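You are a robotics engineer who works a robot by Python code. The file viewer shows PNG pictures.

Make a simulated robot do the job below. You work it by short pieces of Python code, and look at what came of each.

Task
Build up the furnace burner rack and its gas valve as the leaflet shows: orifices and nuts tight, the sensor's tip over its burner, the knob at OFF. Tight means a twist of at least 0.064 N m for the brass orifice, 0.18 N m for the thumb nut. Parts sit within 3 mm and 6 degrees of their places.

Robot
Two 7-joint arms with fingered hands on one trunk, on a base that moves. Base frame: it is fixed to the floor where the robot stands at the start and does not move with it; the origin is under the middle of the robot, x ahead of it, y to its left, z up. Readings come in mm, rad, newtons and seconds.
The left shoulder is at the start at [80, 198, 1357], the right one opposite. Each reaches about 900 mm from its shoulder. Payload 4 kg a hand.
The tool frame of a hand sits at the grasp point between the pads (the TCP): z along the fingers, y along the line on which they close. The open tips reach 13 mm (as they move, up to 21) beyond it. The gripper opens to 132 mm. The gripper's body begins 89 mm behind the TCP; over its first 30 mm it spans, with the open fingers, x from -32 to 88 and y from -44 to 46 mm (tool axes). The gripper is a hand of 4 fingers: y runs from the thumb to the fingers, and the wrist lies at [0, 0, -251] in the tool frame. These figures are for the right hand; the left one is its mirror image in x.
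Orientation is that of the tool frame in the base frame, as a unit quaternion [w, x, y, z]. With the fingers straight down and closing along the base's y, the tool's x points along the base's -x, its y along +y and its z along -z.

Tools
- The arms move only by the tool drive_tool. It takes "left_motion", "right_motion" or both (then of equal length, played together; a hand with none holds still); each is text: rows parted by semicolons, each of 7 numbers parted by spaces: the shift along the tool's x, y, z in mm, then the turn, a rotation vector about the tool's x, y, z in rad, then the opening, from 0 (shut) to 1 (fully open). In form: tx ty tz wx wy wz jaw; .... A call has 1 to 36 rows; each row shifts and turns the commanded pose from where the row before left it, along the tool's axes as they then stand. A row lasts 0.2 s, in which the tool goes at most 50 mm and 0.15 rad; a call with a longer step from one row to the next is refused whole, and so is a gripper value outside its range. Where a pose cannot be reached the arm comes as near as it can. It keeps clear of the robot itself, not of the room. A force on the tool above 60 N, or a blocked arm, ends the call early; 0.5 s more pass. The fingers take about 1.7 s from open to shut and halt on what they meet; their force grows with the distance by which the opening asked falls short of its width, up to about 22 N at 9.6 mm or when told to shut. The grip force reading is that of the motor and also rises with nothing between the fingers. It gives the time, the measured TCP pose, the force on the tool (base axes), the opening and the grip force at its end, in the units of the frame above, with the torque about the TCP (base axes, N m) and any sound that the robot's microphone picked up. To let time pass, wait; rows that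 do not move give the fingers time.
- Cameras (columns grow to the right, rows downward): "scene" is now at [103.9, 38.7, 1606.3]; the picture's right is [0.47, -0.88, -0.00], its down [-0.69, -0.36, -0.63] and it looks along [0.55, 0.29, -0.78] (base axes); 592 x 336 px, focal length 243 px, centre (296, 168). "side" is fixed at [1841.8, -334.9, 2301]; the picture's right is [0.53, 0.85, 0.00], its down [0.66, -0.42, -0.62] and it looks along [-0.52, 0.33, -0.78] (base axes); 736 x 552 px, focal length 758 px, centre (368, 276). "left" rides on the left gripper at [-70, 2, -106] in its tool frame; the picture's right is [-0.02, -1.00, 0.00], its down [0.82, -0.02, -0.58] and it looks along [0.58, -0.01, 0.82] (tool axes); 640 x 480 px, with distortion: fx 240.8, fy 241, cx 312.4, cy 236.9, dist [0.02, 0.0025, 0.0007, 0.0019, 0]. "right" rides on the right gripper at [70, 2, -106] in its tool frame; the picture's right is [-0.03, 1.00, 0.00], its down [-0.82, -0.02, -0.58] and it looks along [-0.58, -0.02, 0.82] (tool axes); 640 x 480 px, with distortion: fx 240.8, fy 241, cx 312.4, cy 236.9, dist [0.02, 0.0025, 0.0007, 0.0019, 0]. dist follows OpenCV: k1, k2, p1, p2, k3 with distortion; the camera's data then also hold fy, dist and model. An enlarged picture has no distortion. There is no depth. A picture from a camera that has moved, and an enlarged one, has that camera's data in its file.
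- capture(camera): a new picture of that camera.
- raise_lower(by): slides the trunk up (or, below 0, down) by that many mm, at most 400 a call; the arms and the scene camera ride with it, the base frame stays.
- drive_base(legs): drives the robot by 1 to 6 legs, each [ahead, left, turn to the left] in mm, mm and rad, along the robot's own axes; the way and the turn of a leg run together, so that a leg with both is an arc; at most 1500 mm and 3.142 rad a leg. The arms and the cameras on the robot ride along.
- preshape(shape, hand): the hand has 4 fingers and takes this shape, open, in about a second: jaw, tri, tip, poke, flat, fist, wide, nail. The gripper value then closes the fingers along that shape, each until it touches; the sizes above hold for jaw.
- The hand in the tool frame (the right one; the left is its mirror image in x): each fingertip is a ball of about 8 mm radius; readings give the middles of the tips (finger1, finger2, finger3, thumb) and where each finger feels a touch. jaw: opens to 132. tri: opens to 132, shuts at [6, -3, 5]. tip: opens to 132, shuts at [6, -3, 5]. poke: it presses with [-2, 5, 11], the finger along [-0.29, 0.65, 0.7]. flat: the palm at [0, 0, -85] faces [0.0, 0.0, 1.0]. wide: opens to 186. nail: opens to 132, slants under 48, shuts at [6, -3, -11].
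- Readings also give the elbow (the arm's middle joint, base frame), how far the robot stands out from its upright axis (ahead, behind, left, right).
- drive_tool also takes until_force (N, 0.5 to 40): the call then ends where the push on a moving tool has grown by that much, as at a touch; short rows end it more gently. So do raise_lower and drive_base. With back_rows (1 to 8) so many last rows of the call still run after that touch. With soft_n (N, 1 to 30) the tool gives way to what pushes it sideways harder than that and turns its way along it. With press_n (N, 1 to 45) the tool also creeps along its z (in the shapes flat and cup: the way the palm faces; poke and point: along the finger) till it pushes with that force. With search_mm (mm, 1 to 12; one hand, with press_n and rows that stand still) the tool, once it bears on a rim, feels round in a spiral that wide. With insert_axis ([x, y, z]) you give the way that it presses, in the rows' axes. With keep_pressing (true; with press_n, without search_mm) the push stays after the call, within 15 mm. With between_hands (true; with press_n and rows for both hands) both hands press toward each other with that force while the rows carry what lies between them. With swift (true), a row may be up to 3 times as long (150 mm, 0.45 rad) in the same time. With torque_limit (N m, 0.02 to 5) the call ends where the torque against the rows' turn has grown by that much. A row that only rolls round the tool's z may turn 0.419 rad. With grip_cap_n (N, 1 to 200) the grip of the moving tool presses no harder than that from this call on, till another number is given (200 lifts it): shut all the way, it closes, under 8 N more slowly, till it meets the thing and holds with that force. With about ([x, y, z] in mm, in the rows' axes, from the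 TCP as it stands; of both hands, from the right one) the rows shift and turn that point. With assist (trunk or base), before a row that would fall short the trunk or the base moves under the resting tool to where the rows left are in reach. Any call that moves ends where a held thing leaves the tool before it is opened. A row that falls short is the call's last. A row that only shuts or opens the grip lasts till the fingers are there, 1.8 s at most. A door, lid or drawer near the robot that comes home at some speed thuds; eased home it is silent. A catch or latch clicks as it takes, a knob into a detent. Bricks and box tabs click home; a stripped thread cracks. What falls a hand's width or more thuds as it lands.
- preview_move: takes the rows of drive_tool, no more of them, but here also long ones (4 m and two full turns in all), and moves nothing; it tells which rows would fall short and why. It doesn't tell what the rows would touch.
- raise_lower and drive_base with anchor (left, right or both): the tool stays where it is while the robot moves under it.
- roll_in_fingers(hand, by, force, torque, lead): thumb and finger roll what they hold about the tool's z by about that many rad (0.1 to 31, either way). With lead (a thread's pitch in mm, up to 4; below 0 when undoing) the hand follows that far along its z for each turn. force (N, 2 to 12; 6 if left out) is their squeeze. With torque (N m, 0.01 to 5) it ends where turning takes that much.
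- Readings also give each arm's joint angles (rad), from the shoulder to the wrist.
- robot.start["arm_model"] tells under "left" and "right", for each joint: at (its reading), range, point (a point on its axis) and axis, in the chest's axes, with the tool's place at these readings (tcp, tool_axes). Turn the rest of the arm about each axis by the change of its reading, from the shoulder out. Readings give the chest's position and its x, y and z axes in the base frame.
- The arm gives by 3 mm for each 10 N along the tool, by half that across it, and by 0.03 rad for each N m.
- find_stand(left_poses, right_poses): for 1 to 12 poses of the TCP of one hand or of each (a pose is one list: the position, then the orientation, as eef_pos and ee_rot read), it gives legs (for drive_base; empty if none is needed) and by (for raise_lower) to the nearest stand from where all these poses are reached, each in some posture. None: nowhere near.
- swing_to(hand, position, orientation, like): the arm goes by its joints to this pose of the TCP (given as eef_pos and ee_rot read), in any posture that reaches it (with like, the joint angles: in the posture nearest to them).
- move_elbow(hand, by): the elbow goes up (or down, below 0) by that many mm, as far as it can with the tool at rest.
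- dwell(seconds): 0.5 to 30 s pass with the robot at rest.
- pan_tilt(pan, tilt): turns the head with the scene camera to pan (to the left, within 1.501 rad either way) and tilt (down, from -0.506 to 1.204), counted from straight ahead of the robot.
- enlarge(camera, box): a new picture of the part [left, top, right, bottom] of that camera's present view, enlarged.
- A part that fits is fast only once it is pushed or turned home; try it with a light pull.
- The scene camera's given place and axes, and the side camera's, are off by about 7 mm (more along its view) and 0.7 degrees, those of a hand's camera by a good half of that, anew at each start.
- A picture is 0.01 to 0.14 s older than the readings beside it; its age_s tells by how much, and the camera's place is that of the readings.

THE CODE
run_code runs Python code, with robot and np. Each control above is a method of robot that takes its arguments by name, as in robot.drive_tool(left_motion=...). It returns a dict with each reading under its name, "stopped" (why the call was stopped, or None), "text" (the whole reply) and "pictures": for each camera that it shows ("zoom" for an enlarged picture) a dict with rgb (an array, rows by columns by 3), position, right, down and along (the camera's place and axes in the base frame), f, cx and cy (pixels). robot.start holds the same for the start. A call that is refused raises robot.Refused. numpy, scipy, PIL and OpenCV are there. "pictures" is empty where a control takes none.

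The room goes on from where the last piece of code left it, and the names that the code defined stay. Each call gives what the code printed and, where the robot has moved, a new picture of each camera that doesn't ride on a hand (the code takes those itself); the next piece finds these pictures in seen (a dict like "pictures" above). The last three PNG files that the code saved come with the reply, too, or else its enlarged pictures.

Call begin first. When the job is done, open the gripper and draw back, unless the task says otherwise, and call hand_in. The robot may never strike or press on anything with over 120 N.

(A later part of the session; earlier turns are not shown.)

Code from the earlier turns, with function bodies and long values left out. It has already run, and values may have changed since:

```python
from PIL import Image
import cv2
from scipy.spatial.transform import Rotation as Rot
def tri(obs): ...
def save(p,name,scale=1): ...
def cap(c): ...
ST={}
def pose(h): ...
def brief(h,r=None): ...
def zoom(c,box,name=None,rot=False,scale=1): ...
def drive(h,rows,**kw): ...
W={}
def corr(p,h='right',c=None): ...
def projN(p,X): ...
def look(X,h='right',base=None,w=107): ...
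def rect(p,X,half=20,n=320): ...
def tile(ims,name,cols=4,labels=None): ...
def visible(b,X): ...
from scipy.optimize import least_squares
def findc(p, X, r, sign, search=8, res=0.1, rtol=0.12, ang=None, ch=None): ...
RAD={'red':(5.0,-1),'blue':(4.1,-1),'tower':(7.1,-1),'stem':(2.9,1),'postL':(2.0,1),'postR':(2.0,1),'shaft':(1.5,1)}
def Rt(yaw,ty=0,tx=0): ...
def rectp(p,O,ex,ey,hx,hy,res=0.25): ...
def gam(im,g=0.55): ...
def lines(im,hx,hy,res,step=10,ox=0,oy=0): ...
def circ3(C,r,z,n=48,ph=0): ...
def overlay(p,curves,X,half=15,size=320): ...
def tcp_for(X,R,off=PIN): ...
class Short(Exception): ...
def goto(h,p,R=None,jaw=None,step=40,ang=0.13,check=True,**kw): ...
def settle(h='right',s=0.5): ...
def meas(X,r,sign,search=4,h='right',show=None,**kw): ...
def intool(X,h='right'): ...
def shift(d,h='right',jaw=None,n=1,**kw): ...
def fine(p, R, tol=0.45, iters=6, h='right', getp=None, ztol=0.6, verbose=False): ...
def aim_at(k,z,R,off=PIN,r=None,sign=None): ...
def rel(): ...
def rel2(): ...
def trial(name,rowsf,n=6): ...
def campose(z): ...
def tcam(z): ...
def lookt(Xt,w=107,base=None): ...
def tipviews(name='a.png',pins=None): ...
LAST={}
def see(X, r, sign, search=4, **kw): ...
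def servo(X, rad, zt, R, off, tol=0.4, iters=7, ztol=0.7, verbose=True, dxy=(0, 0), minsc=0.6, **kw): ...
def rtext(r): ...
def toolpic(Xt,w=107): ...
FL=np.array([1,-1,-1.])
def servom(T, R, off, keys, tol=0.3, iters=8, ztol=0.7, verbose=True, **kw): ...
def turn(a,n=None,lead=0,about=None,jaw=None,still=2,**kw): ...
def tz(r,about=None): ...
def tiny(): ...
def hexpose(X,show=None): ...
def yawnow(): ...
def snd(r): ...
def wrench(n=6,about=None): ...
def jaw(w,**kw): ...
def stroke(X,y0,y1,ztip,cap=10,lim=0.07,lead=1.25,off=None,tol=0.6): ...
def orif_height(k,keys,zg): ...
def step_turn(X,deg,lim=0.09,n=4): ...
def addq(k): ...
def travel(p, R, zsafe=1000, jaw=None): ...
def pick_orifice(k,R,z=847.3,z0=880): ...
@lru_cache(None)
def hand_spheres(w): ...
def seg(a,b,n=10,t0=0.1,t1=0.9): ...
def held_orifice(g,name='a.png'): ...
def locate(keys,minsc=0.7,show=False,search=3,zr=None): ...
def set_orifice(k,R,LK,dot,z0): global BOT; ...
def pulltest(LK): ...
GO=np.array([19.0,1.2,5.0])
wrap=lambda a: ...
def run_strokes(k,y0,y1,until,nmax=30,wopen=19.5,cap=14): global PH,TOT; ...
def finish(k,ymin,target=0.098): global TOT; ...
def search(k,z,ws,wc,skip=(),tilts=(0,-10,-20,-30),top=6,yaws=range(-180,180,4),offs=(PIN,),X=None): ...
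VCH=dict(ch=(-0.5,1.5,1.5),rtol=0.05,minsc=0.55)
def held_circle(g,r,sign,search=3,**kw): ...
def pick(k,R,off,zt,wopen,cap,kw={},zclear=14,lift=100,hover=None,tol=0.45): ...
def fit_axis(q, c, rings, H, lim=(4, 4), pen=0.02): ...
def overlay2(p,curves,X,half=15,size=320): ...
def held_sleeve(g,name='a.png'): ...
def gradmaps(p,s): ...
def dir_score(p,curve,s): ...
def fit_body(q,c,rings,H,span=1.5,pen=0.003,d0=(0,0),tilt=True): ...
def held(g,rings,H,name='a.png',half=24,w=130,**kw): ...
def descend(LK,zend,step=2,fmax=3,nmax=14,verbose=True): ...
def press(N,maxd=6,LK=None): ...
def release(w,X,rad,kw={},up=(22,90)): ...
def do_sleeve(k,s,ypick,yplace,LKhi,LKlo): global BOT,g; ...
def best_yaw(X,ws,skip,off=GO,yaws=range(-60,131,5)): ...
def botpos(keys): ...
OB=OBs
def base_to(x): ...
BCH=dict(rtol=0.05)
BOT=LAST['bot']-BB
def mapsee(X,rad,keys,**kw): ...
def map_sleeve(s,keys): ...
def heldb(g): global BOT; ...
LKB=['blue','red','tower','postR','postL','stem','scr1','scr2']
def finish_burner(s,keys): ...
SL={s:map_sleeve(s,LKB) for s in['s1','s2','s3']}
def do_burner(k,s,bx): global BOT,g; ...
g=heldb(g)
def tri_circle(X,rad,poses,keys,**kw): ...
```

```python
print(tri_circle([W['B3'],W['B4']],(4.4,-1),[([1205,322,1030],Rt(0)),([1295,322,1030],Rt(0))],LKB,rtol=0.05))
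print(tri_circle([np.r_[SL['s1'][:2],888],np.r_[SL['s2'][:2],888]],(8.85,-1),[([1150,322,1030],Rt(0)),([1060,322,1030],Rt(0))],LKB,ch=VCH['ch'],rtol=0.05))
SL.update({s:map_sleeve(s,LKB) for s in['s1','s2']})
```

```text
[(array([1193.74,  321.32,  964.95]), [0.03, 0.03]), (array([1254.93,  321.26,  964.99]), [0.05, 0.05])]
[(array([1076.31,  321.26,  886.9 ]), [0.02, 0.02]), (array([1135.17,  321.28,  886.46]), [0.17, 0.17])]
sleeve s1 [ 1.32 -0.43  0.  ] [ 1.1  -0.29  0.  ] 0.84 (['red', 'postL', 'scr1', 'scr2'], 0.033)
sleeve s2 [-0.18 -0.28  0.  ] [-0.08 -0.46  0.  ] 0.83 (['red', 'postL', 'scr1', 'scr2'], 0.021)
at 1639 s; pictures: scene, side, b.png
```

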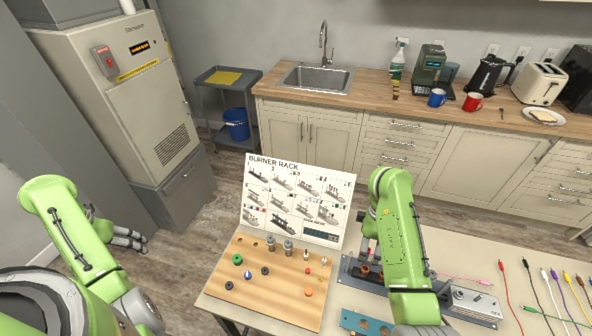

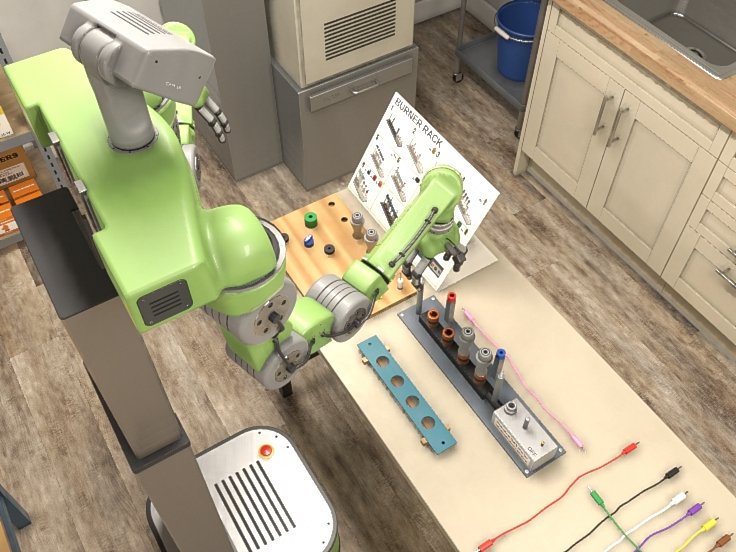

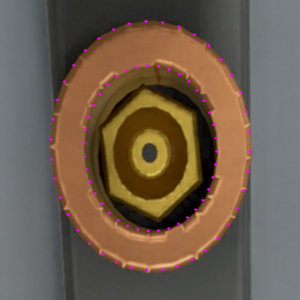

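```python
SL['s1'][:2]=[1076.3,321.3];SL['s2'][:2]=[1135.17,321.3]
for i in '34':RAD['B'+i]=(4.45,-1)
W['B3']=np.array([1193.74,321.32,965.0]);W['B4']=np.array([1254.93,321.26,965.0])
def finish_burner(s,keys):
    shift([0,0,1.5]);p,R0=locate(keys);top=p+R0@g;print('top',top-np.r_[W[s][:2],0])
    d=np.r_[W[s][:2]-top[:2],0]
    if np.linalg.norm(d)>0.6: shift(d*0.9);print(settle()['right_mean force'])
    jaw(35);settle()
    r=shift([0,0,24],n=4,until_force=3)
    if r['stopped']:raise Short(r['stopped'])
    C,rr,sc=mapsee(np.r_[W[s][:2],965.0],(4.45,-1),keys,rtol=0.05);print('stands at',C-np.r_[W[s][:2],0],'r %.2f sc %.2f'%(rr,sc))
    W['B'+s[1]]=C;RAD['B'+s[1]]=(4.45,-1);OB['bt'+s[1]]=(*C[:2],14,964);OB['bs'+s[1]]=(*C[:2],18,948)
    shift([0,0,35],n=2)
def do_burner(k,s,bx,LK):
    global g,BOT
    R=Rt(0);goto('right',[1000,270,1040],R);base_to(bx)
    g=pick(k,R,np.array([19.0,0.5,5]),905.5,37,12,BCH,lift=95)
    goto('right',[max(pose('right')[0][0],bx-40),235,1030],R,step=20);base_to(1000)
    T=SL[s];goto('right',[T[0]-19,250,1030],R,step=20);settle();g=heldb(g)
    goto('right',tcp_for([*T[:2],940],R,BOT),R,step=15);goto('right',tcp_for([*T[:2],898],R,BOT),R,step=10,until_force=3);settle();g=heldb(g)
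    for att in range(4):
        servom([*T[:2],890],R,BOT,LK,tol=0.25,ztol=0.6,iters=10)
        z,F=descend(LK,875,step=2,fmax=2.5);B=botpos(LK);print(B-np.r_[T[:2],0])
        if B[2]<879:break
        if B[2]<886:
            z,F=descend(LK,875,step=1.5,fmax=4);B=botpos(LK);print(B)
            if B[2]<879:break
            raise Short('stuck half way')
        shift([0,0,1.5]);g=heldb(g)
    else: raise Short('not in')
    press(2,maxd=3);g=heldb(g);finish_burner(s,LK)
do_burner('b3','s2',850,LKB+['B3'])
```

```text
base [855.0, -223.4, 1.57] None
clear (46.045206189782334, 'b4s')
  servo 1 err [ 0.23  0.27 -0.06] tilt [-0.23  0.08  0.1 ] C [743.07 320.38 914.18] sc 0.92
gripped [19.12  0.22 -3.52] sc 0.92 [[18.5, 13.9, 5.1], None, None, [17.7, -13.7, 5.8]] [-0.11, -0.05, 0.49] 15.2
lift None [-0.03, 0.05, -0.63]
base [996.5, -218.9, 1.567] None
held top [18.27  0.14 -3.52] bot [18.37  1.34 84.48] sc 5.50
held top [18.23  0.16 -3.52] bot [18.55  1.33 84.48] sc 5.67
  servom 2 err [-0.05 -0.19 -0.11] tilt [0.06 0.06 0.06] (['red', 'postL', 'scr1', 'scr2', 'B3'], 0.029, array([-0.82,  0.51, -0.77,  0.03,  0.92, -1.35]))
887.2 [-0.1, 0.1, -0.6] | 886.7 [0.1, -0.0, -0.5] | 883.2 [0.0, -0.1, -0.8] | 881.3 [0.2, -0.2, -0.9] | 878.9 [0.3, -0.1, -0.6] | 876.9 [-0.2, -0.0, 0.4] | 877.4 [0.9, -0.1, 2.9]
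[ -0.57  -0.39 878.04]
press 0.8 [0.8, -0.41, 5.35] None
held top [17.89  0.41 -3.52] bot [18.6   1.37 84.48] sc 5.00
top [ -1.84   0.24 965.93]
[-0.42, -0.02, 1.84]
stands at [ -1.3   -0.48 965.  ] r 4.51 sc 0.93
at 1681 s; pictures: scene, side, a.png
```

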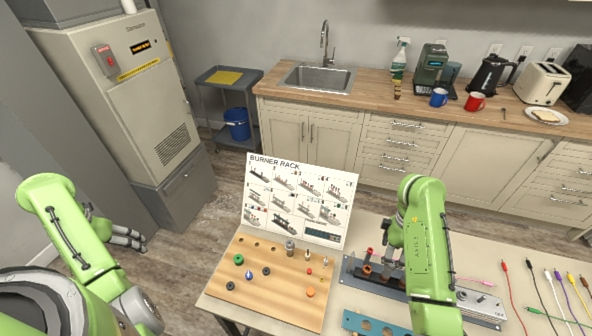

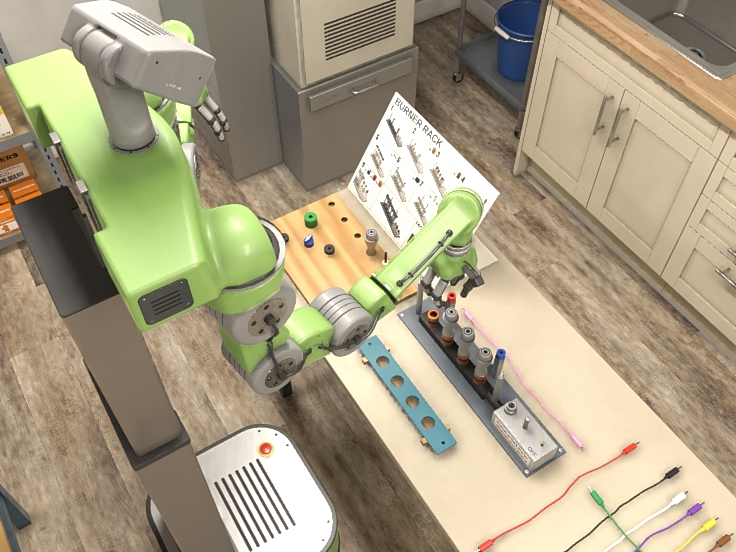

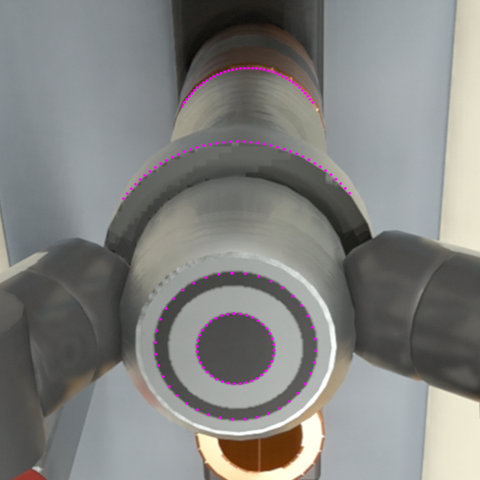

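```python
assert 'B2' in W
do_burner('b4','s1',900,LKB+['B2'])
```

```text
base [898.3, -219.9, 1.576] None
clear (59.870801083891294, 'ign')
  servo 5 err [-0.23  0.29  0.56] tilt [ 0.22 -0.16 -0.28] C [808.49 322.07 914.01] sc 0.92
gripped [18.59  0.68 -3.98] sc 0.91 [None, None, None, [16.9, -14.2, 5.8]] [-0.01, 0.14, 0.17] 16.5
lift None [0.02, 0.27, -0.7]
base [1000.9, -223.1, 1.567] None
held top [17.77  1.   -3.98] bot [17.98  0.16 84.02] sc 5.67
held top [17.71  1.02 -3.98] bot [18.34  0.16 84.02] sc 5.75
  servom 8 err [-0.24  0.04  0.01] tilt [-0.14 -0.21  0.01] (['red', 'postL', 'B2'], 0.052, array([-0.98, -0.5 , -0.38,  0.17, -0.05, -0.89]))
887.8 [-0.4, -0.1, -0.8] | 886.1 [-0.6, 0.0, -0.5] | 884.1 [0.1, 0.1, -0.7] | 882.2 [0.2, -0.1, -1.1] | 879.8 [-0.1, -0.0, -0.8] | 878.0 [0.0, -0.0, -0.4] | 877.8 [0.3, -0.1, -1.0] STOP
[  0.42   0.03 877.74]
press 1.6 [0.23, 0.05, 2.95] None
held top [17.65  0.72 -3.98] bot [17.21  0.53 84.02] sc 5.16
top [  0.31  -0.94 965.45]
[0.43, -0.19, 1.67]
stands at [  0.19   0.41 965.  ] r 4.49 sc 0.92
at 1733 s; pictures: scene, side, a.png
```

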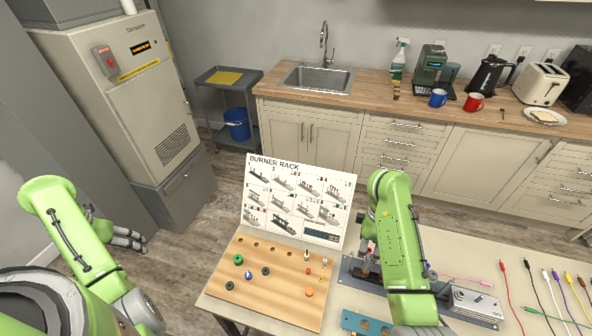

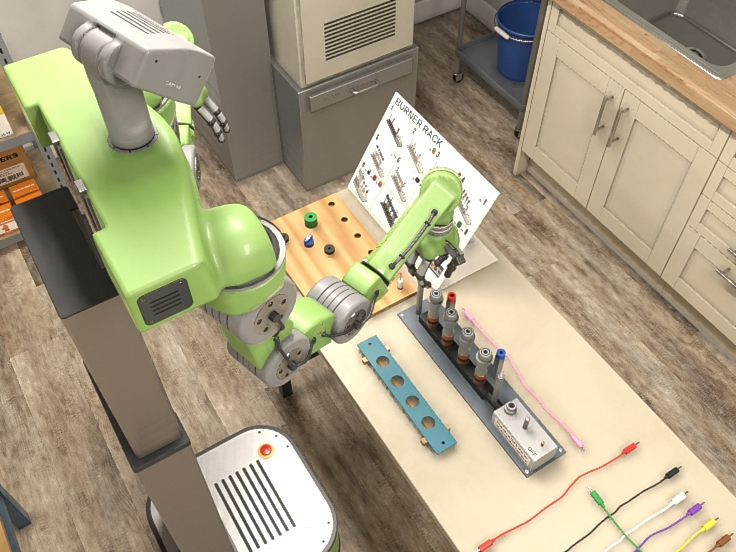

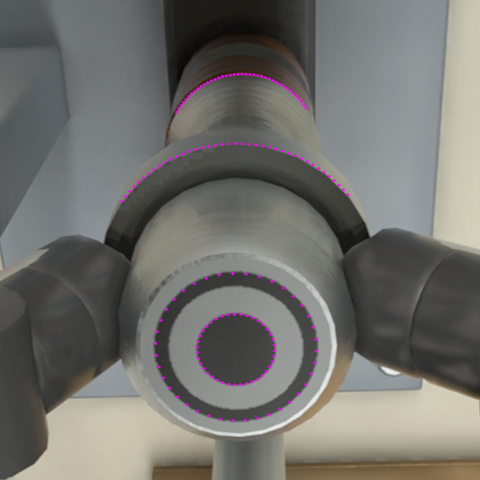

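```python
goto('right',[1100,250,1030],Rt(-45),jaw=110/132);goto('right',[1130,215,960],Rt(-90,0));settle()
b1=corr(cap('right'));save(b1,'b.png',1)
z=look(np.array([1185,172,837.5]),base=b1,w=480)
im=rectp(z,np.array([1185,172,837.5]),np.array([1.,0,0]),np.array([0,-1.,0]),180,55,0.27);Image.fromarray(lines(im,180,55,0.27,20,1185,-172)).save('a.png')
```

```text
at 1737 s; pictures: scene, side, b.png, a.png
```

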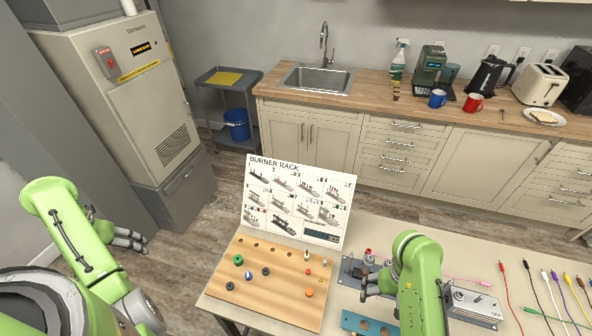

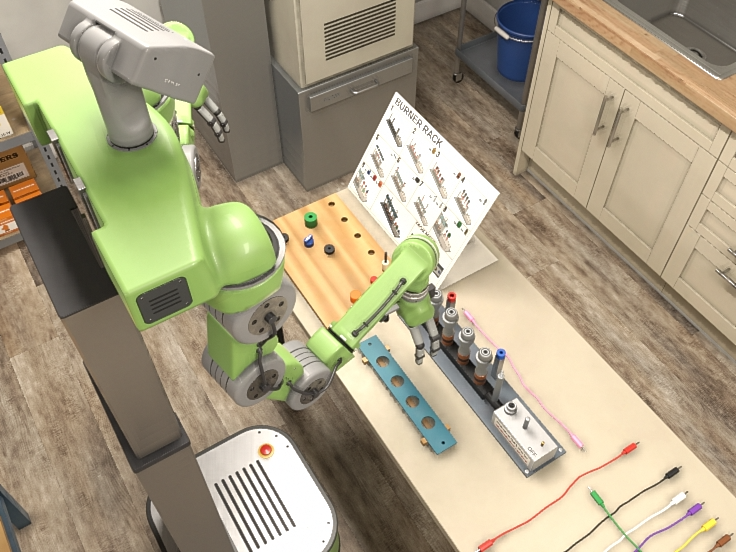

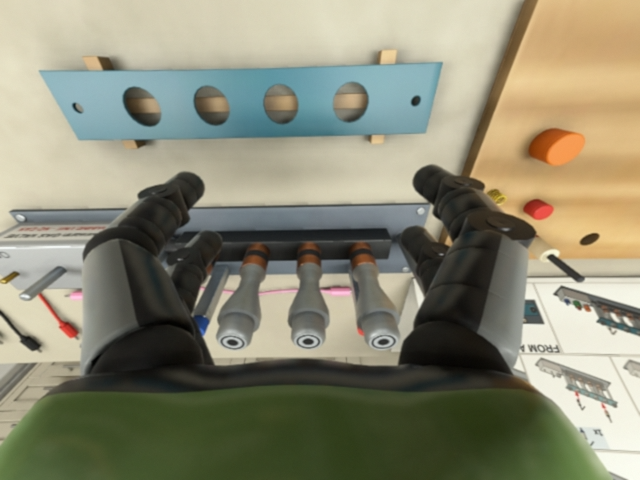

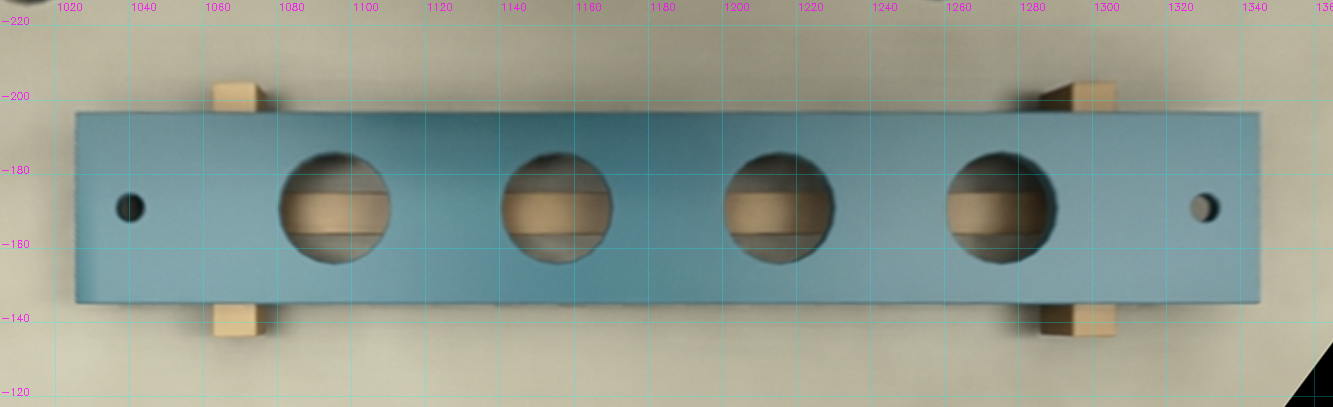

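```python
PX=[-145.1,-90,-30,30,90,145.1];PR=[4,15.2,15.2,15.2,15.2,4];PC=np.array([1185.4,170.9,837.5])
PCH=(-1.2,0.3,0.9)
def plate_obs(PC,idx):
    b=corr(cap('right'));out={};ims=[]
    for i in idx:
        X=PC+[PX[i],0,0];u,v=projN(b,X)[0]
        if not(20<u<620 and 20<v<345):continue
        z=look(X,base=b,w=130);C,rr,sc,im=findc(z,X,PR[i],-1,search=3,rtol=0.04,ch=PCH);ims.append(cv2.resize(im,(200,200)));out[i]=(z,C,rr,sc)
        print(i,C,'r %.2f sc %.2f'%(rr,sc))
    tile(ims,'b.png',6);return out
o1=plate_obs(PC,range(6))
goto('right',[1185,175,950],Rt(0),jaw=68/132);settle();brief('right');print(ST['right_joint angles'],ST['right_elbow'])
o2=plate_obs(PC,range(6))
for i in o2:
    if i in o1: print(i,tri([(o[i][0],*projN(o[i][0],o[i][1])[0]) for o in(o1,o2)]))
z=o2[0][0];X=o2[0][1]
tile([overlay(z,[circ3(X,4,X[2]),circ3(X,4,X[2]-3),circ3(X,4,X[2]-4)],X,8,400),gam(look(np.array([1068,200,832.]),w=130)['rgb'],0.8)],'a.png',2)
```

```text
0 [1040.01  171.09  837.5 ] r 3.77 sc 0.82
1 [1095.15  171.08  837.5 ] r 14.94 sc 0.87
2 [1155.19  171.08  837.5 ] r 14.93 sc 0.88
3 [1215.21  171.05  837.5 ] r 14.92 sc 0.84
4 [1275.22  171.06  837.5 ] r 14.91 sc 0.82
5 [1330.21  171.06  837.5 ] r 3.80 sc 0.78
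right pos [1184.3  175.1  949.4] yaw -0.1 z [-0.0, -0.002, -1.0] F [-0.1, 0.3, 0.6] T [0.0, -0.02, 0.01] w 68.2 gf 0.1 stop None
[-0.03, -0.468, 0.822, 1.564, 2.175, 2.48, -0.935] [1196.9, -123.9, 1129.9]
0 [1040.03  171.18  837.5 ] r 3.82 sc 0.74
1 [1095.1   171.16  837.5 ] r 14.89 sc 0.78
2 [1155.14  171.13  837.5 ] r 14.90 sc 0.84
3 [1215.12  171.17  837.5 ] r 14.92 sc 0.88
4 [1275.1   171.17  837.5 ] r 14.93 sc 0.72
0 (array([1039.97,  171.14,  837.42]), [0.04, 0.04])
1 (array([1095.15,  171.12,  837.56]), [0.05, 0.05])
2 (array([1155.18,  171.1 ,  837.56]), [0.03, 0.03])
3 (array([1215.16,  171.1 ,  837.61]), [0.07, 0.07])
4 (array([1275.09,  171.1 ,  837.68]), [0.07, 0.07])
at 1741 s; pictures: scene, side, b.png, a.png
```

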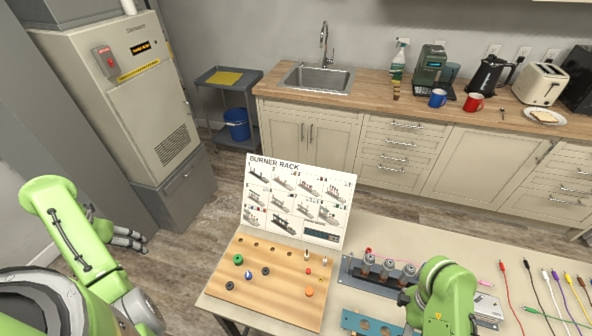

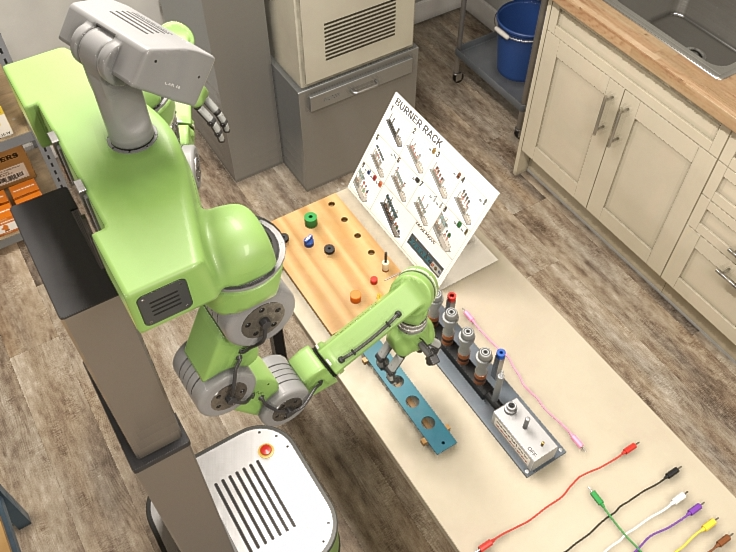

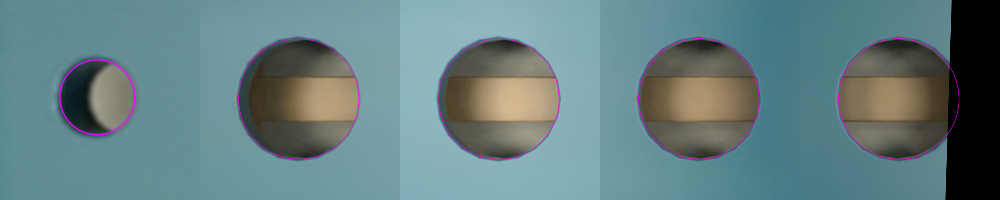

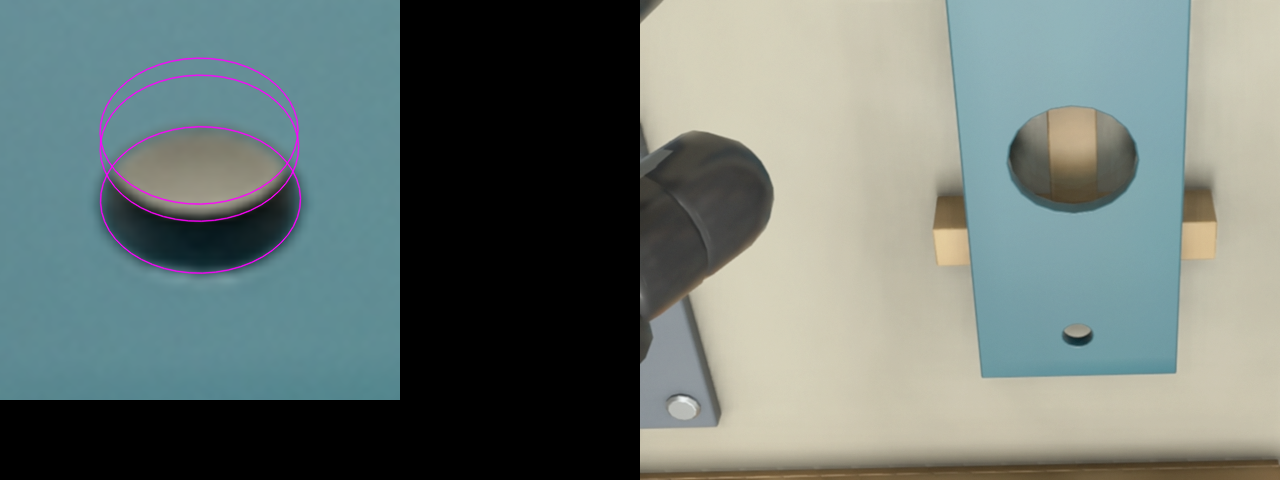

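```python
PX=[-145.1,-90,-30,30,90,145.1];PR=[3.8,14.92,14.92,14.92,14.92,3.8];PC=np.array([1185.15,171.1,837.55])
R=Rt(0);X3=PC+[30,0,0];off=np.array([31,0.5,5.])
shift([0,0,-80],n=4);servo(X3,(14.92,-1),860,R,off,tol=0.8,ch=PCH,rtol=0.04)
r=shift([0,0,-24],n=5,until_force=3);print(r['stopped']);servo(X3,(14.92,-1),835.9,R,off,tol=0.5,ztol=0.45,iters=9,ch=PCH,rtol=0.04);brief('right');print(ST['right_fingertips'])
def plate_in_tool(c0,rv0=(0,0,0),name='a.png'):
    # pose of the plate's top centre in the flipped tool frame (z up)
    b=tcam(corr(cap('right')));R0=Rot.from_rotvec(rv0).as_matrix();c0=np.array(c0)*FL;qs={};ims=[]
    for i in(0,1,2,3):
        X=c0+R0@[PX[i],0,0];z=tcam(lookt(X*FL,130 if i else 107,base=b));q=dict(z)
        for k in('position','right','down','along'):q[k]=z[k]*FL
        C,rr,sc,im=findc(q,X,PR[i],-1,search=5,rtol=0.05,ch=PCH)
        a=np.linspace(0,2*np.pi,24,endpoint=False);qs[i]=(q,projN(q,C)[0],rr/np.linalg.norm(C-q['position']),sc);ims.append(cv2.putText(cv2.resize(im,(200,200)),'%.2f %.2f'%(rr,sc),(2,12),0,0.4,(255,0,255)))
    good=[i for i in qs if qs[i][3]>0.5]
    def res(x):
        Rr=Rot.from_rotvec([0,x[3],x[4]]).as_matrix();out=[]
        for i in good:
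            q,uv,rho,sc=qs[i];X=x[:3]+Rr@[PX[i],0,0];D=np.linalg.norm(X-q['position'])
            out+=list((projN(q,X)[0]-uv)/q['f']*D/0.08)+[(rho*D-PR[i])/0.08]
        return np.r_[out,(x[2]-c0[2])/2]
    f=least_squares(res,np.r_[c0,rv0[1:]],loss='soft_l1');x=f.x
    tile(ims,name,4);print('plate centre',x[:3]*FL,'pitch %.2f yaw %.2f deg'%(np.degrees(x[3]),np.degrees(x[4])),good,'rms %.2f'%np.sqrt(np.mean(res(x)**2)))
    return x[:3]*FL,np.array([0,x[3],x[4]])
pc,prv=plate_in_tool([1,0.5,3.4],name='b.png')
jaw(0,grip_cap_n=16);rtext(settle())
pc,prv=plate_in_tool(pc,prv)
r=shift([0,0,12],n=4,until_force=8);print(r['stopped'],settle()['right_mean force'])
pc,prv=plate_in_tool(pc,prv)
```

```text
servo 4 err [-0.39 -0.    0.01] tilt [ 0.11  0.06 -0.1 ] C [1215.59  171.5   837.55] sc 0.88
None
  servo 0 err [ 0.26  0.2  -0.13] tilt [ 0.19 -0.05 -0.09] C [1215.16  172.74  837.55] sc 0.87
right pos [1184.9  173.2  839.8] yaw -0.2 z [0.0, -0.0, -1.0] F [0.0, -0.1, 0.0] T [0.03, 0.0, -0.01] w 68.3 gf 0.0 stop None
[[17.1, 40.5, 5.1], [-17.6, 41.0, 5.2], [-17.9, -42.1, 5.3], [17.9, -42.8, 5.0]]
plate centre [1.14 0.36 3.92] pitch -0.05 yaw 0.15 deg [0, 1, 2, 3] rms 0.30
right_eef_pos: [1185.1, 173.7, 839.6] | right_force: [0.1, -0.2, -0.9] | right_mean force: [0.17, -0.12, 0.2] | right_ft_torque: [-0.02, 0.01, 0.0] | right_grip_width: 47.1 | right_gripper_force: 16.1 | right_fingertips: [[18.3, 32.5, 4.9], [-17.6, 32.2, 4.8], [-18.0, -29.4, 4.0], [19.0, -30.5, 5.4]] | right_touch: [[17.9, 27.8, 4.9], [-17.6, 26.5, 4.6], [-18.3, -25.6, 4.4], [17.6, -24.7, 4.7]]
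plate centre [0.9  1.11 3.74] pitch -0.04 yaw -0.04 deg [0, 1, 2, 3] rms 0.34
None [-0.07, 0.44, -1.18]
plate centre [0.92 1.11 3.67] pitch -0.07 yaw -0.05 deg [0, 1, 2, 3] rms 0.35
at 1750 s; pictures: scene, side, b.png, a.png
```

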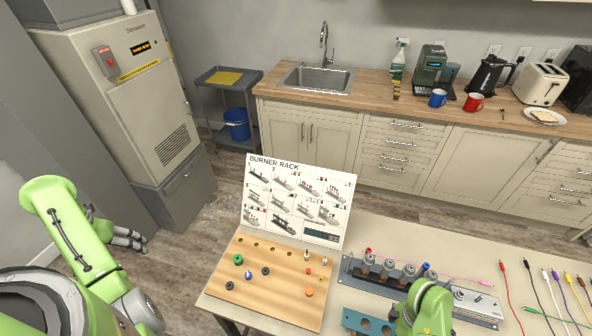

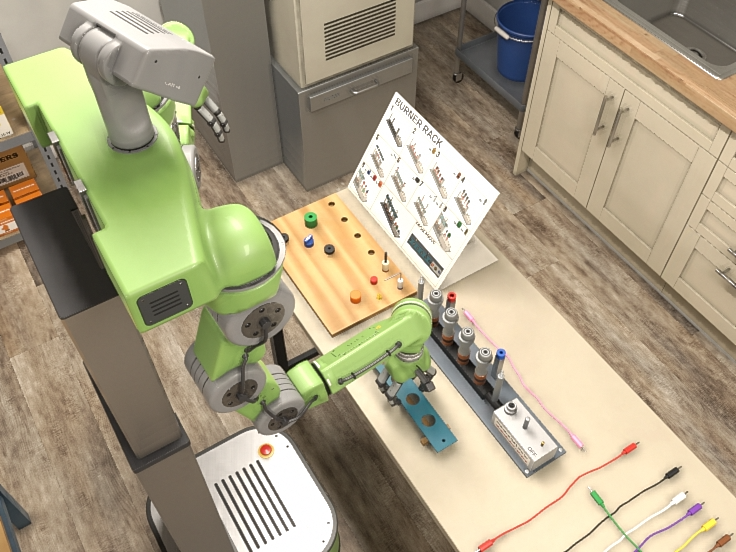

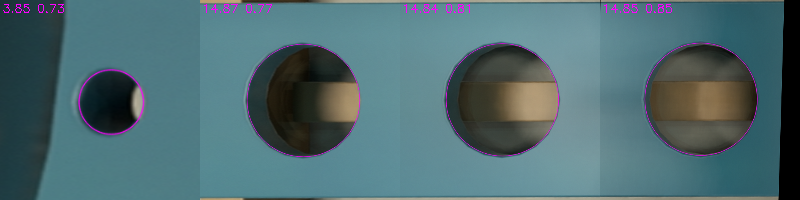

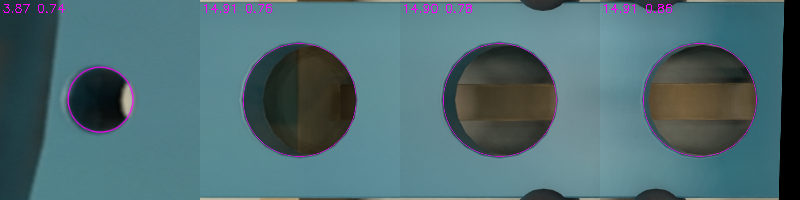

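```python
shift([0,0,150],n=6);goto('right',[1164,321,1005],Rt(0),step=15);settle()
pc,prv=plate_in_tool(pc,prv,'b.png')
LKP=['blue','red','scr1','scr2','B1','B2','B3','B4','postL']
PT=np.array([1165.1,321.55,0])
def plate_err(show=False):
    p,R0=locate(LKP,show=show);Rp=R0@np.diag(FL)@Rot.from_rotvec(prv).as_matrix();c=p+R0@pc
    L=c+Rp@[-145.1,0,0];Rr=c+Rp@[145.1,0,0]
    return c,L-np.r_[W['postL'][:2],0],Rr-np.r_[W['postR'][:2],0],R0,Rp
def servo_plate(z,tol=0.35,iters=10):
    for i in range(iters):
        c,eL,eR,R0,Rp=plate_err();e=np.r_[PT[:2]-c[:2],z-c[2]]
        a=Rot.from_matrix(Rot.from_rotvec([0,0,np.radians(0.04)]).as_matrix()@Rp.T).as_rotvec()
        ok=np.hypot(*e[:2])<tol and abs(a[2])*145<tol and abs(a[1])*145<0.7 and abs(e[2])<0.8 and abs(a[0])<0.012
        if ok or i==iters-1:break
        if abs(e[2])<0.8:e[2]=0
        if abs(a[0])<0.006:a[0]=0
        if abs(a[1])<0.002:a[1]=0
        drive('right',[[*(R0.T@e*0.8),*(R0.T@a*0.8),0],[0]*7,[0]*7],about=[float(x) for x in pc])
    print('  plate',i,'L',eL,'R',eR,'roll %.2f'%np.degrees(a[0]),LAST['loc'][:2])
servo_plate(995,tol=0.8);plate_err(True);save(cap('right'),'a.png')
```

```text
plate centre [0.96 1.12 3.81] pitch -0.10 yaw -0.07 deg [0, 1, 2, 3] rms 0.22
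  plate 4 L [ -0.6    0.16 994.48] R [ -0.72   0.09 994.23] roll 0.04 (['blue', 'B3'], 0.024)
at 1758 s; pictures: scene, side, b.png, loc.png, a.png
```

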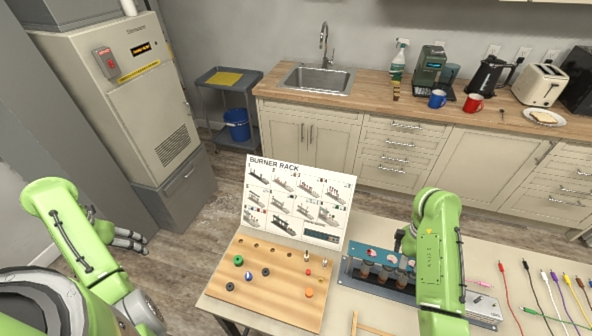

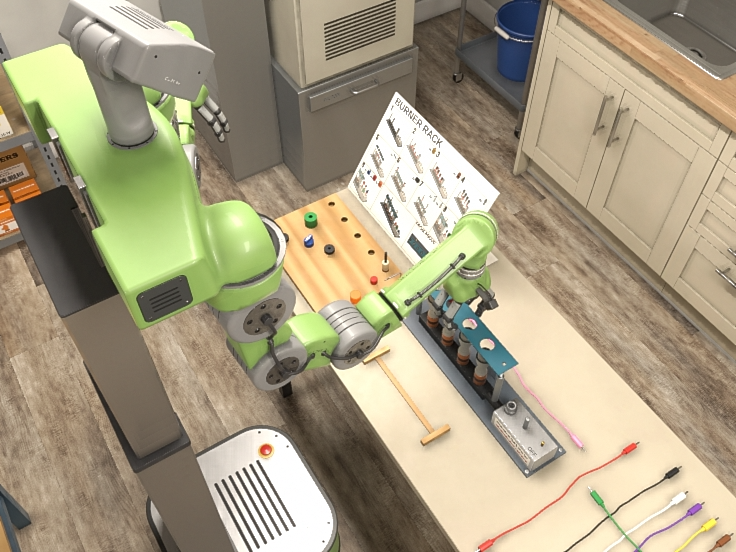

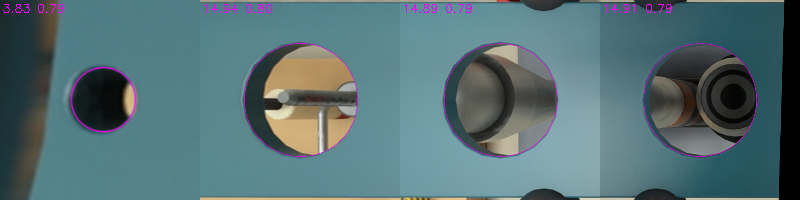

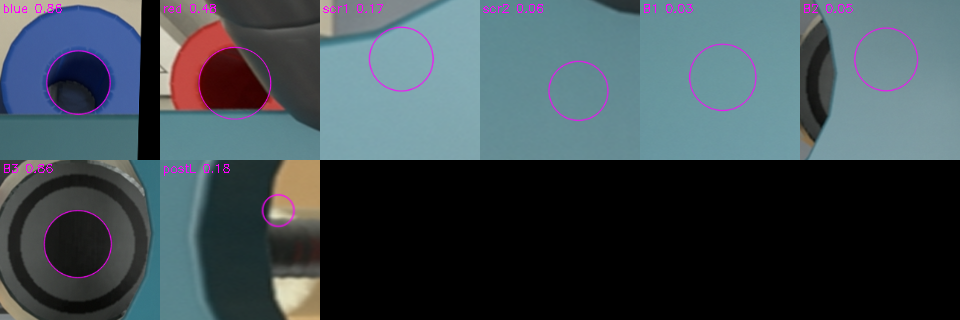

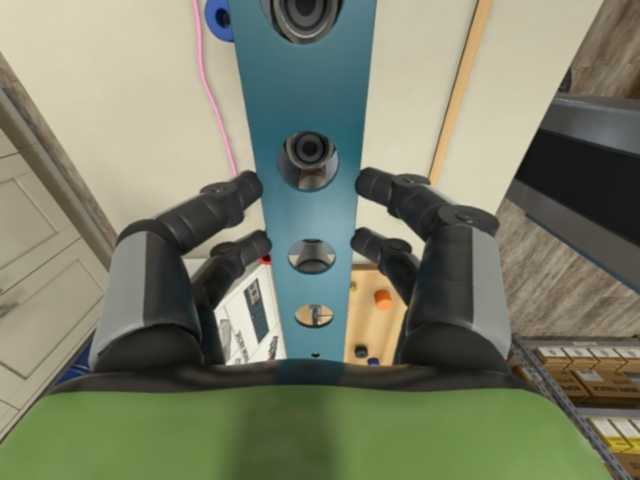

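```python
r=shift([0,0,-23],n=5,until_force=2);print(r['stopped'])
LKP=['blue','red','B1','B2','B3']
servo_plate(971.3,tol=0.3);plate_err(True);save(corr(zoom('right',[180,110,440,370])),'a.png')
```

```text
None
  plate 5 L [ -0.46  -0.15 971.33] R [ -0.58  -0.13 970.99] roll -0.01 (['red', 'B1', 'B2', 'B3'], 0.024)
at 1763 s; pictures: scene, side, loc.png, a.png
```

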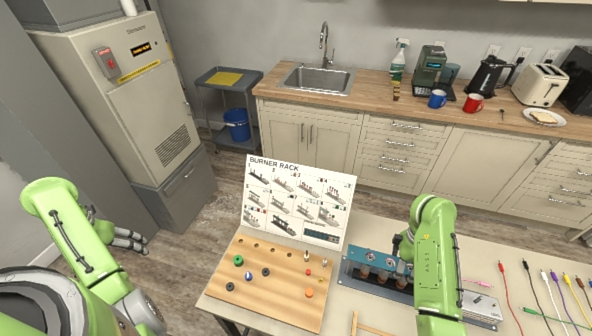

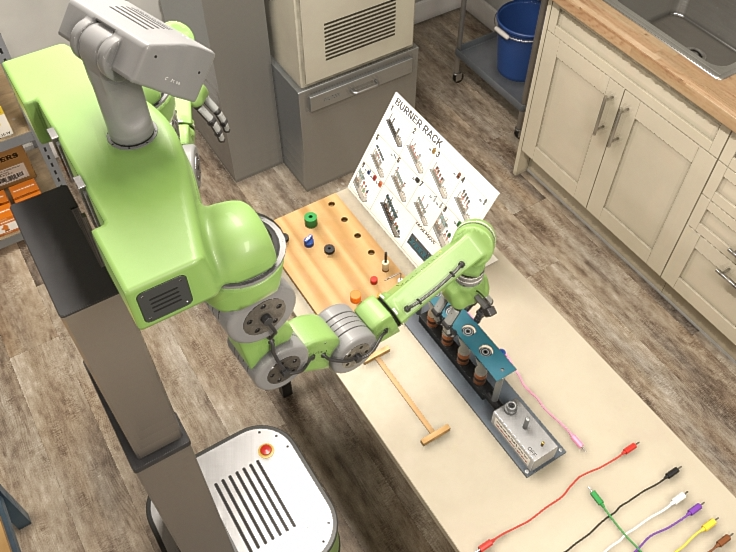

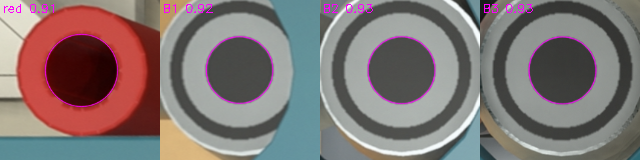

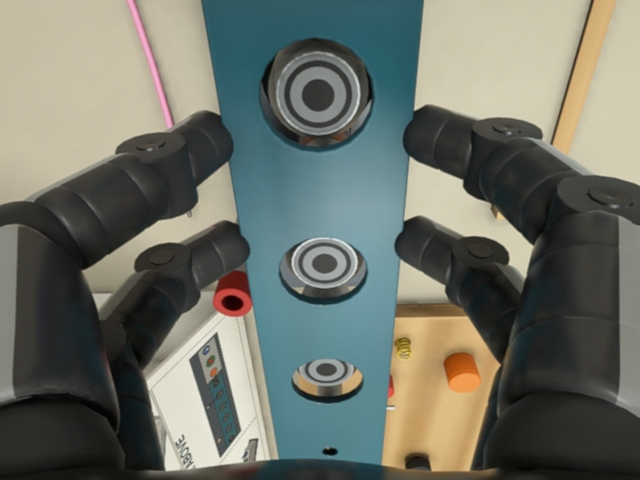

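```python
def pstep(d,fmax=2):
    r=shift([0,0,-d],n=max(1,int(d)),until_force=fmax);r2=settle();p,R0=pose('right')
    print('%.1f'%(p+R0@pc)[2],r2['right_mean force'],r2['right_ft_torque'],'STOP' if r['stopped'] else '');return r['stopped'] or r2['right_mean force'][2]>0.3 or abs(r2['right_ft_torque'][1])>0.09
for i in range(12):
    if pstep(2):break
pc,prv=plate_in_tool(pc,prv,'b.png');c,eL,eR,R0,Rp=plate_err();print(eL,eR,LAST['loc'][:2]);save(corr(zoom('right',[180,110,440,370])),'a.png')
```

```text
970.0 [0.06, 0.15, -1.63] [0.0, 0.0, 0.01] 
967.3 [0.98, -0.64, -1.82] [-0.02, -0.01, -0.03] 
964.7 [-0.45, 0.28, -1.2] [-0.02, -0.02, -0.01] 
963.8 [-0.53, -0.16, -0.91] [0.03, -0.04, -0.01] 
960.5 [0.0, 0.51, -1.49] [0.02, -0.03, 0.0] 
960.4 [-0.31, 0.14, -1.73] [-0.02, -0.01, 0.04] 
958.6 [0.01, 0.07, -1.15] [-0.02, -0.01, 0.02] 
955.0 [-0.09, 0.35, -1.91] [-0.02, -0.01, -0.03] 
953.3 [0.85, 0.04, -1.53] [0.02, -0.01, 0.0] 
951.8 [0.21, -0.43, -1.17] [0.0, 0.0, 0.0] 
951.5 [-0.37, -0.18, -1.46] [0.0, 0.0, 0.01] STOP
plate centre [1.59 1.09 1.08] pitch -1.32 yaw -0.19 deg [0, 3] rms 0.66
[ -0.     0.76 951.54] [ -0.18   0.05 957.32] (['red', 'B1', 'B2', 'B3'], 0.064)
at 1777 s; pictures: scene, side, b.png, a.png
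```

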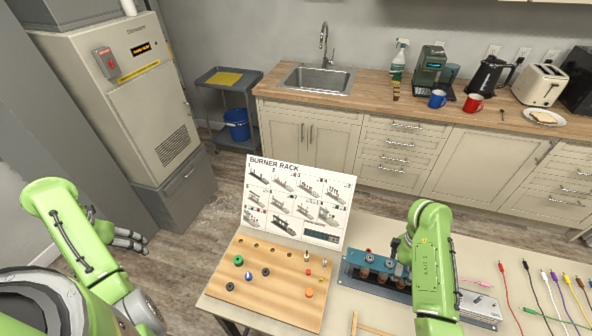

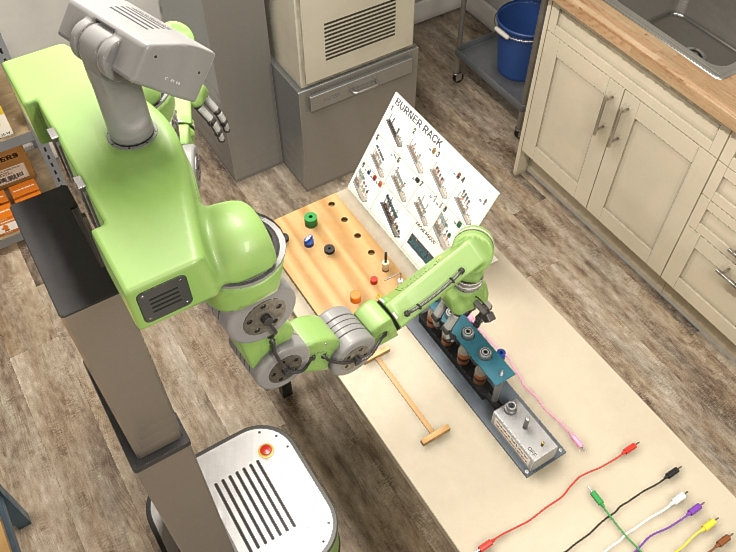

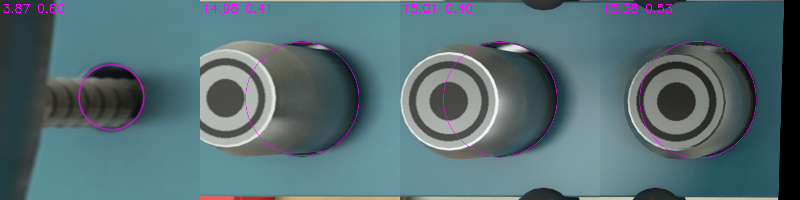

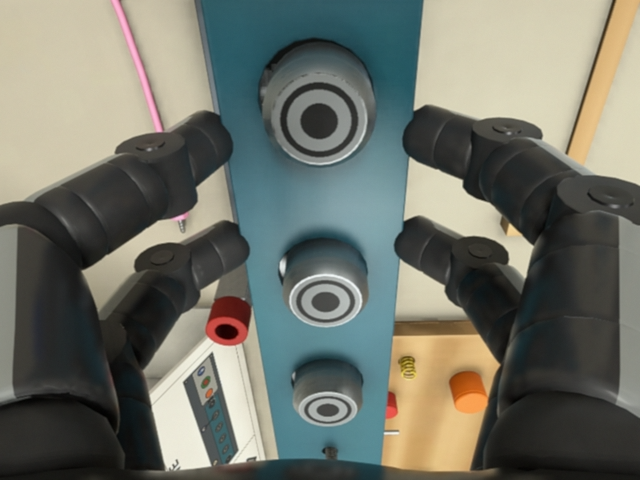

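```python
brief('right')
for i in range(4):
    r=shift([0,0,-0.8],n=1);r2=settle();p,R0=pose('right');print('%.1f'%(p[2]-3.8),r2['right_mean force'],r2['right_ft_torque'])
    if r2['right_mean force'][2]>1.5:break
shift([0,0,0.8]);jaw(66);r=settle();print(r.get('right_touch'),r['right_mean force'])
r=shift([0,0,30],n=4,until_force=3);print(r['stopped']);shift([0,0,35],n=2)
goto('right',[1165,270,1020],Rt(-45),jaw=1.0);goto('right',[1165,215,1000],Rt(-90,-30));settle();brief('right')
b=corr(cap('right'));ims=[]
for k in['postL','postR']:
    X=np.r_[W[k][:2],951.];z=look(X,base=b);im=rectp(z,X,np.array([1.,0,0]),np.array([0,0,-1.]),35,30,0.12);ims.append(lines(gam(im,0.8),35,30,0.12,5,0,-951))
tile(ims,'a.png',2);Image.fromarray(b['rgb']).rotate(180).save('b.png')
```

```text
right pos [1164.2  322.6  955.3] yaw 0.1 z [-0.004, -0.0, -1.0] F [-0.1, -0.5, -1.7] T [0.0, 0.0, 0.01] w 47.1 gf 16.0 stop None
951.6 [0.48, -0.36, -1.0] [0.02, 0.0, 0.03]
951.9 [0.36, 0.57, -0.93] [-0.02, 0.0, 0.02]
951.9 [0.13, 0.77, -0.27] [0.0, -0.01, -0.01]
951.5 [0.1, -0.51, 2.81] [0.0, 0.01, -0.02]
None [-0.17, 0.8, 0.08]
None
right pos [1164.5  215.  1000.5] yaw -89.6 z [-0.006, 0.496, -0.868] F [-0.5, 0.2, 0.0] T [0.0, 0.01, -0.01] w 131.8 gf 0.1 stop None
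at 1790 s; pictures: scene, side, a.png, b.png
```

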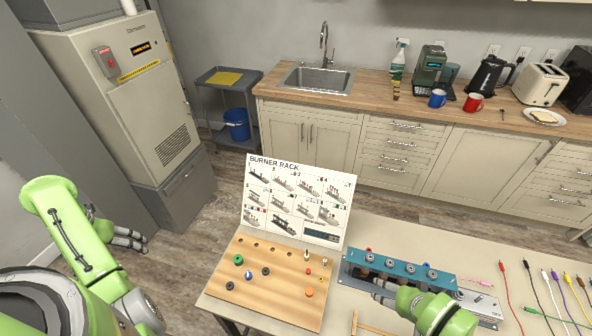

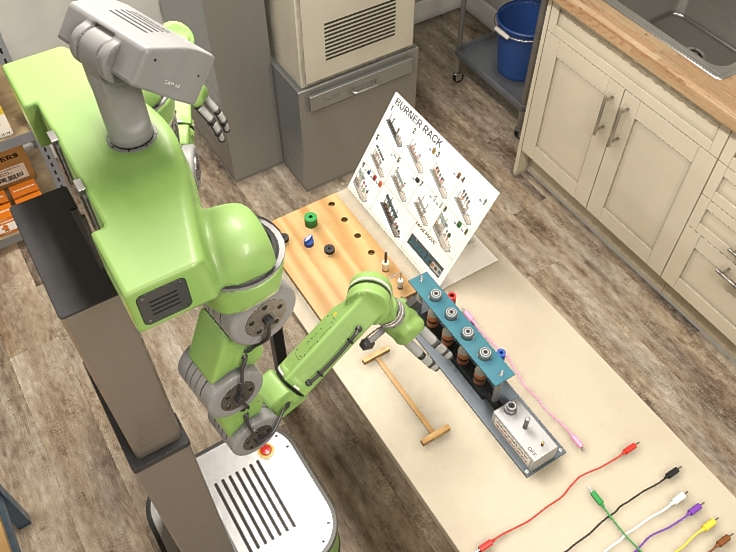

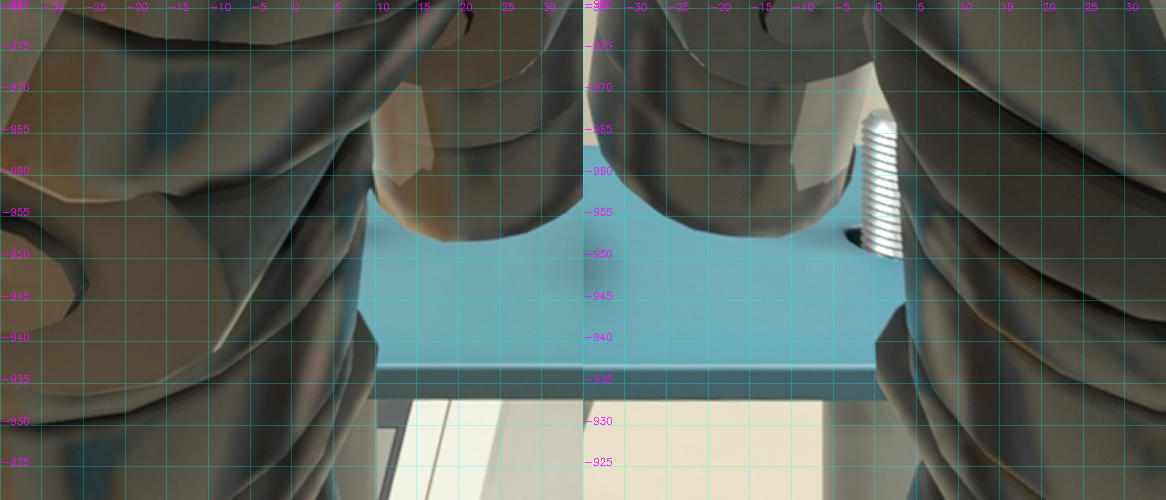

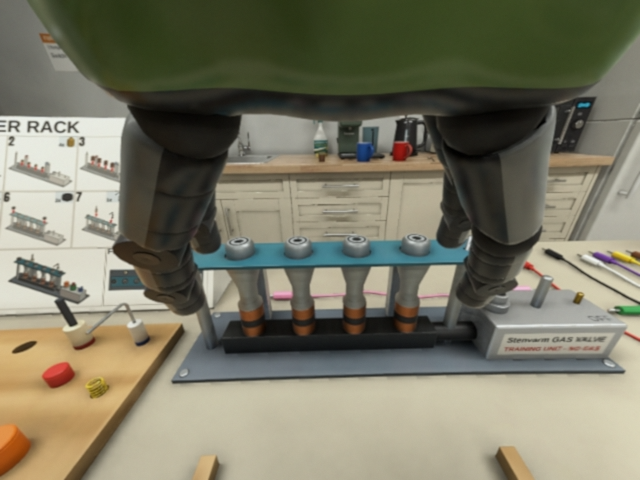

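```python
for k in['ph1']:OB.pop(k,None)
goto('right',[1000,230,1020],Rt(-60),jaw=36/132);base_to(850)
y=best_yaw([*W['n2'][:2],846.5],(36,10),('n2',));R=Rt(y)
travel(tcp_for([*W['n2'][:2],880],R,GO),R,1000);settle();brief('right')
z=look(W['n2']);im=rect(z,W['n2'],22,440)
Image.fromarray(lines(gam(im,0.6),22,22,0.1,5)).save('a.png')
for r0,sg in[(3.3,-1),(3.3,0),(3.9,0),(13.1,-1)]:print(r0,sg,findc(z,W['n2'],r0,sg,search=4,rtol=0.05)[:3])
```

```text
base [852.5, -221.5, 1.571] None
[(2.2, 35), (1.5, 105), (0.2, 30), (-0.3, 40), (-0.6, 110)]
right pos [735.4 223.6 884.7] yaw 34.9 z [-0.001, 0.002, -1.0] F [0.2, 0.8, 0.1] T [0.02, -0.04, 0.02] w 34.5 gf 0.0 stop None
3.3 -1 (array([752.48, 232.19, 851.26]), np.float64(3.1959519202965576), np.float32(0.54215413))
3.3 0 (array([751.54, 232.1 , 851.26]), np.float64(3.3661300581288915), np.float32(0.58597916))
3.9 0 (array([751.74, 231.81, 851.26]), np.float64(3.6637731573311836), np.float32(0.5824737))
13.1 -1 (array([751.6 , 232.14, 851.26]), np.float64(13.61273432577266), np.float32(0.6758173))
at 1799 s; pictures: scene, side, a.png
```

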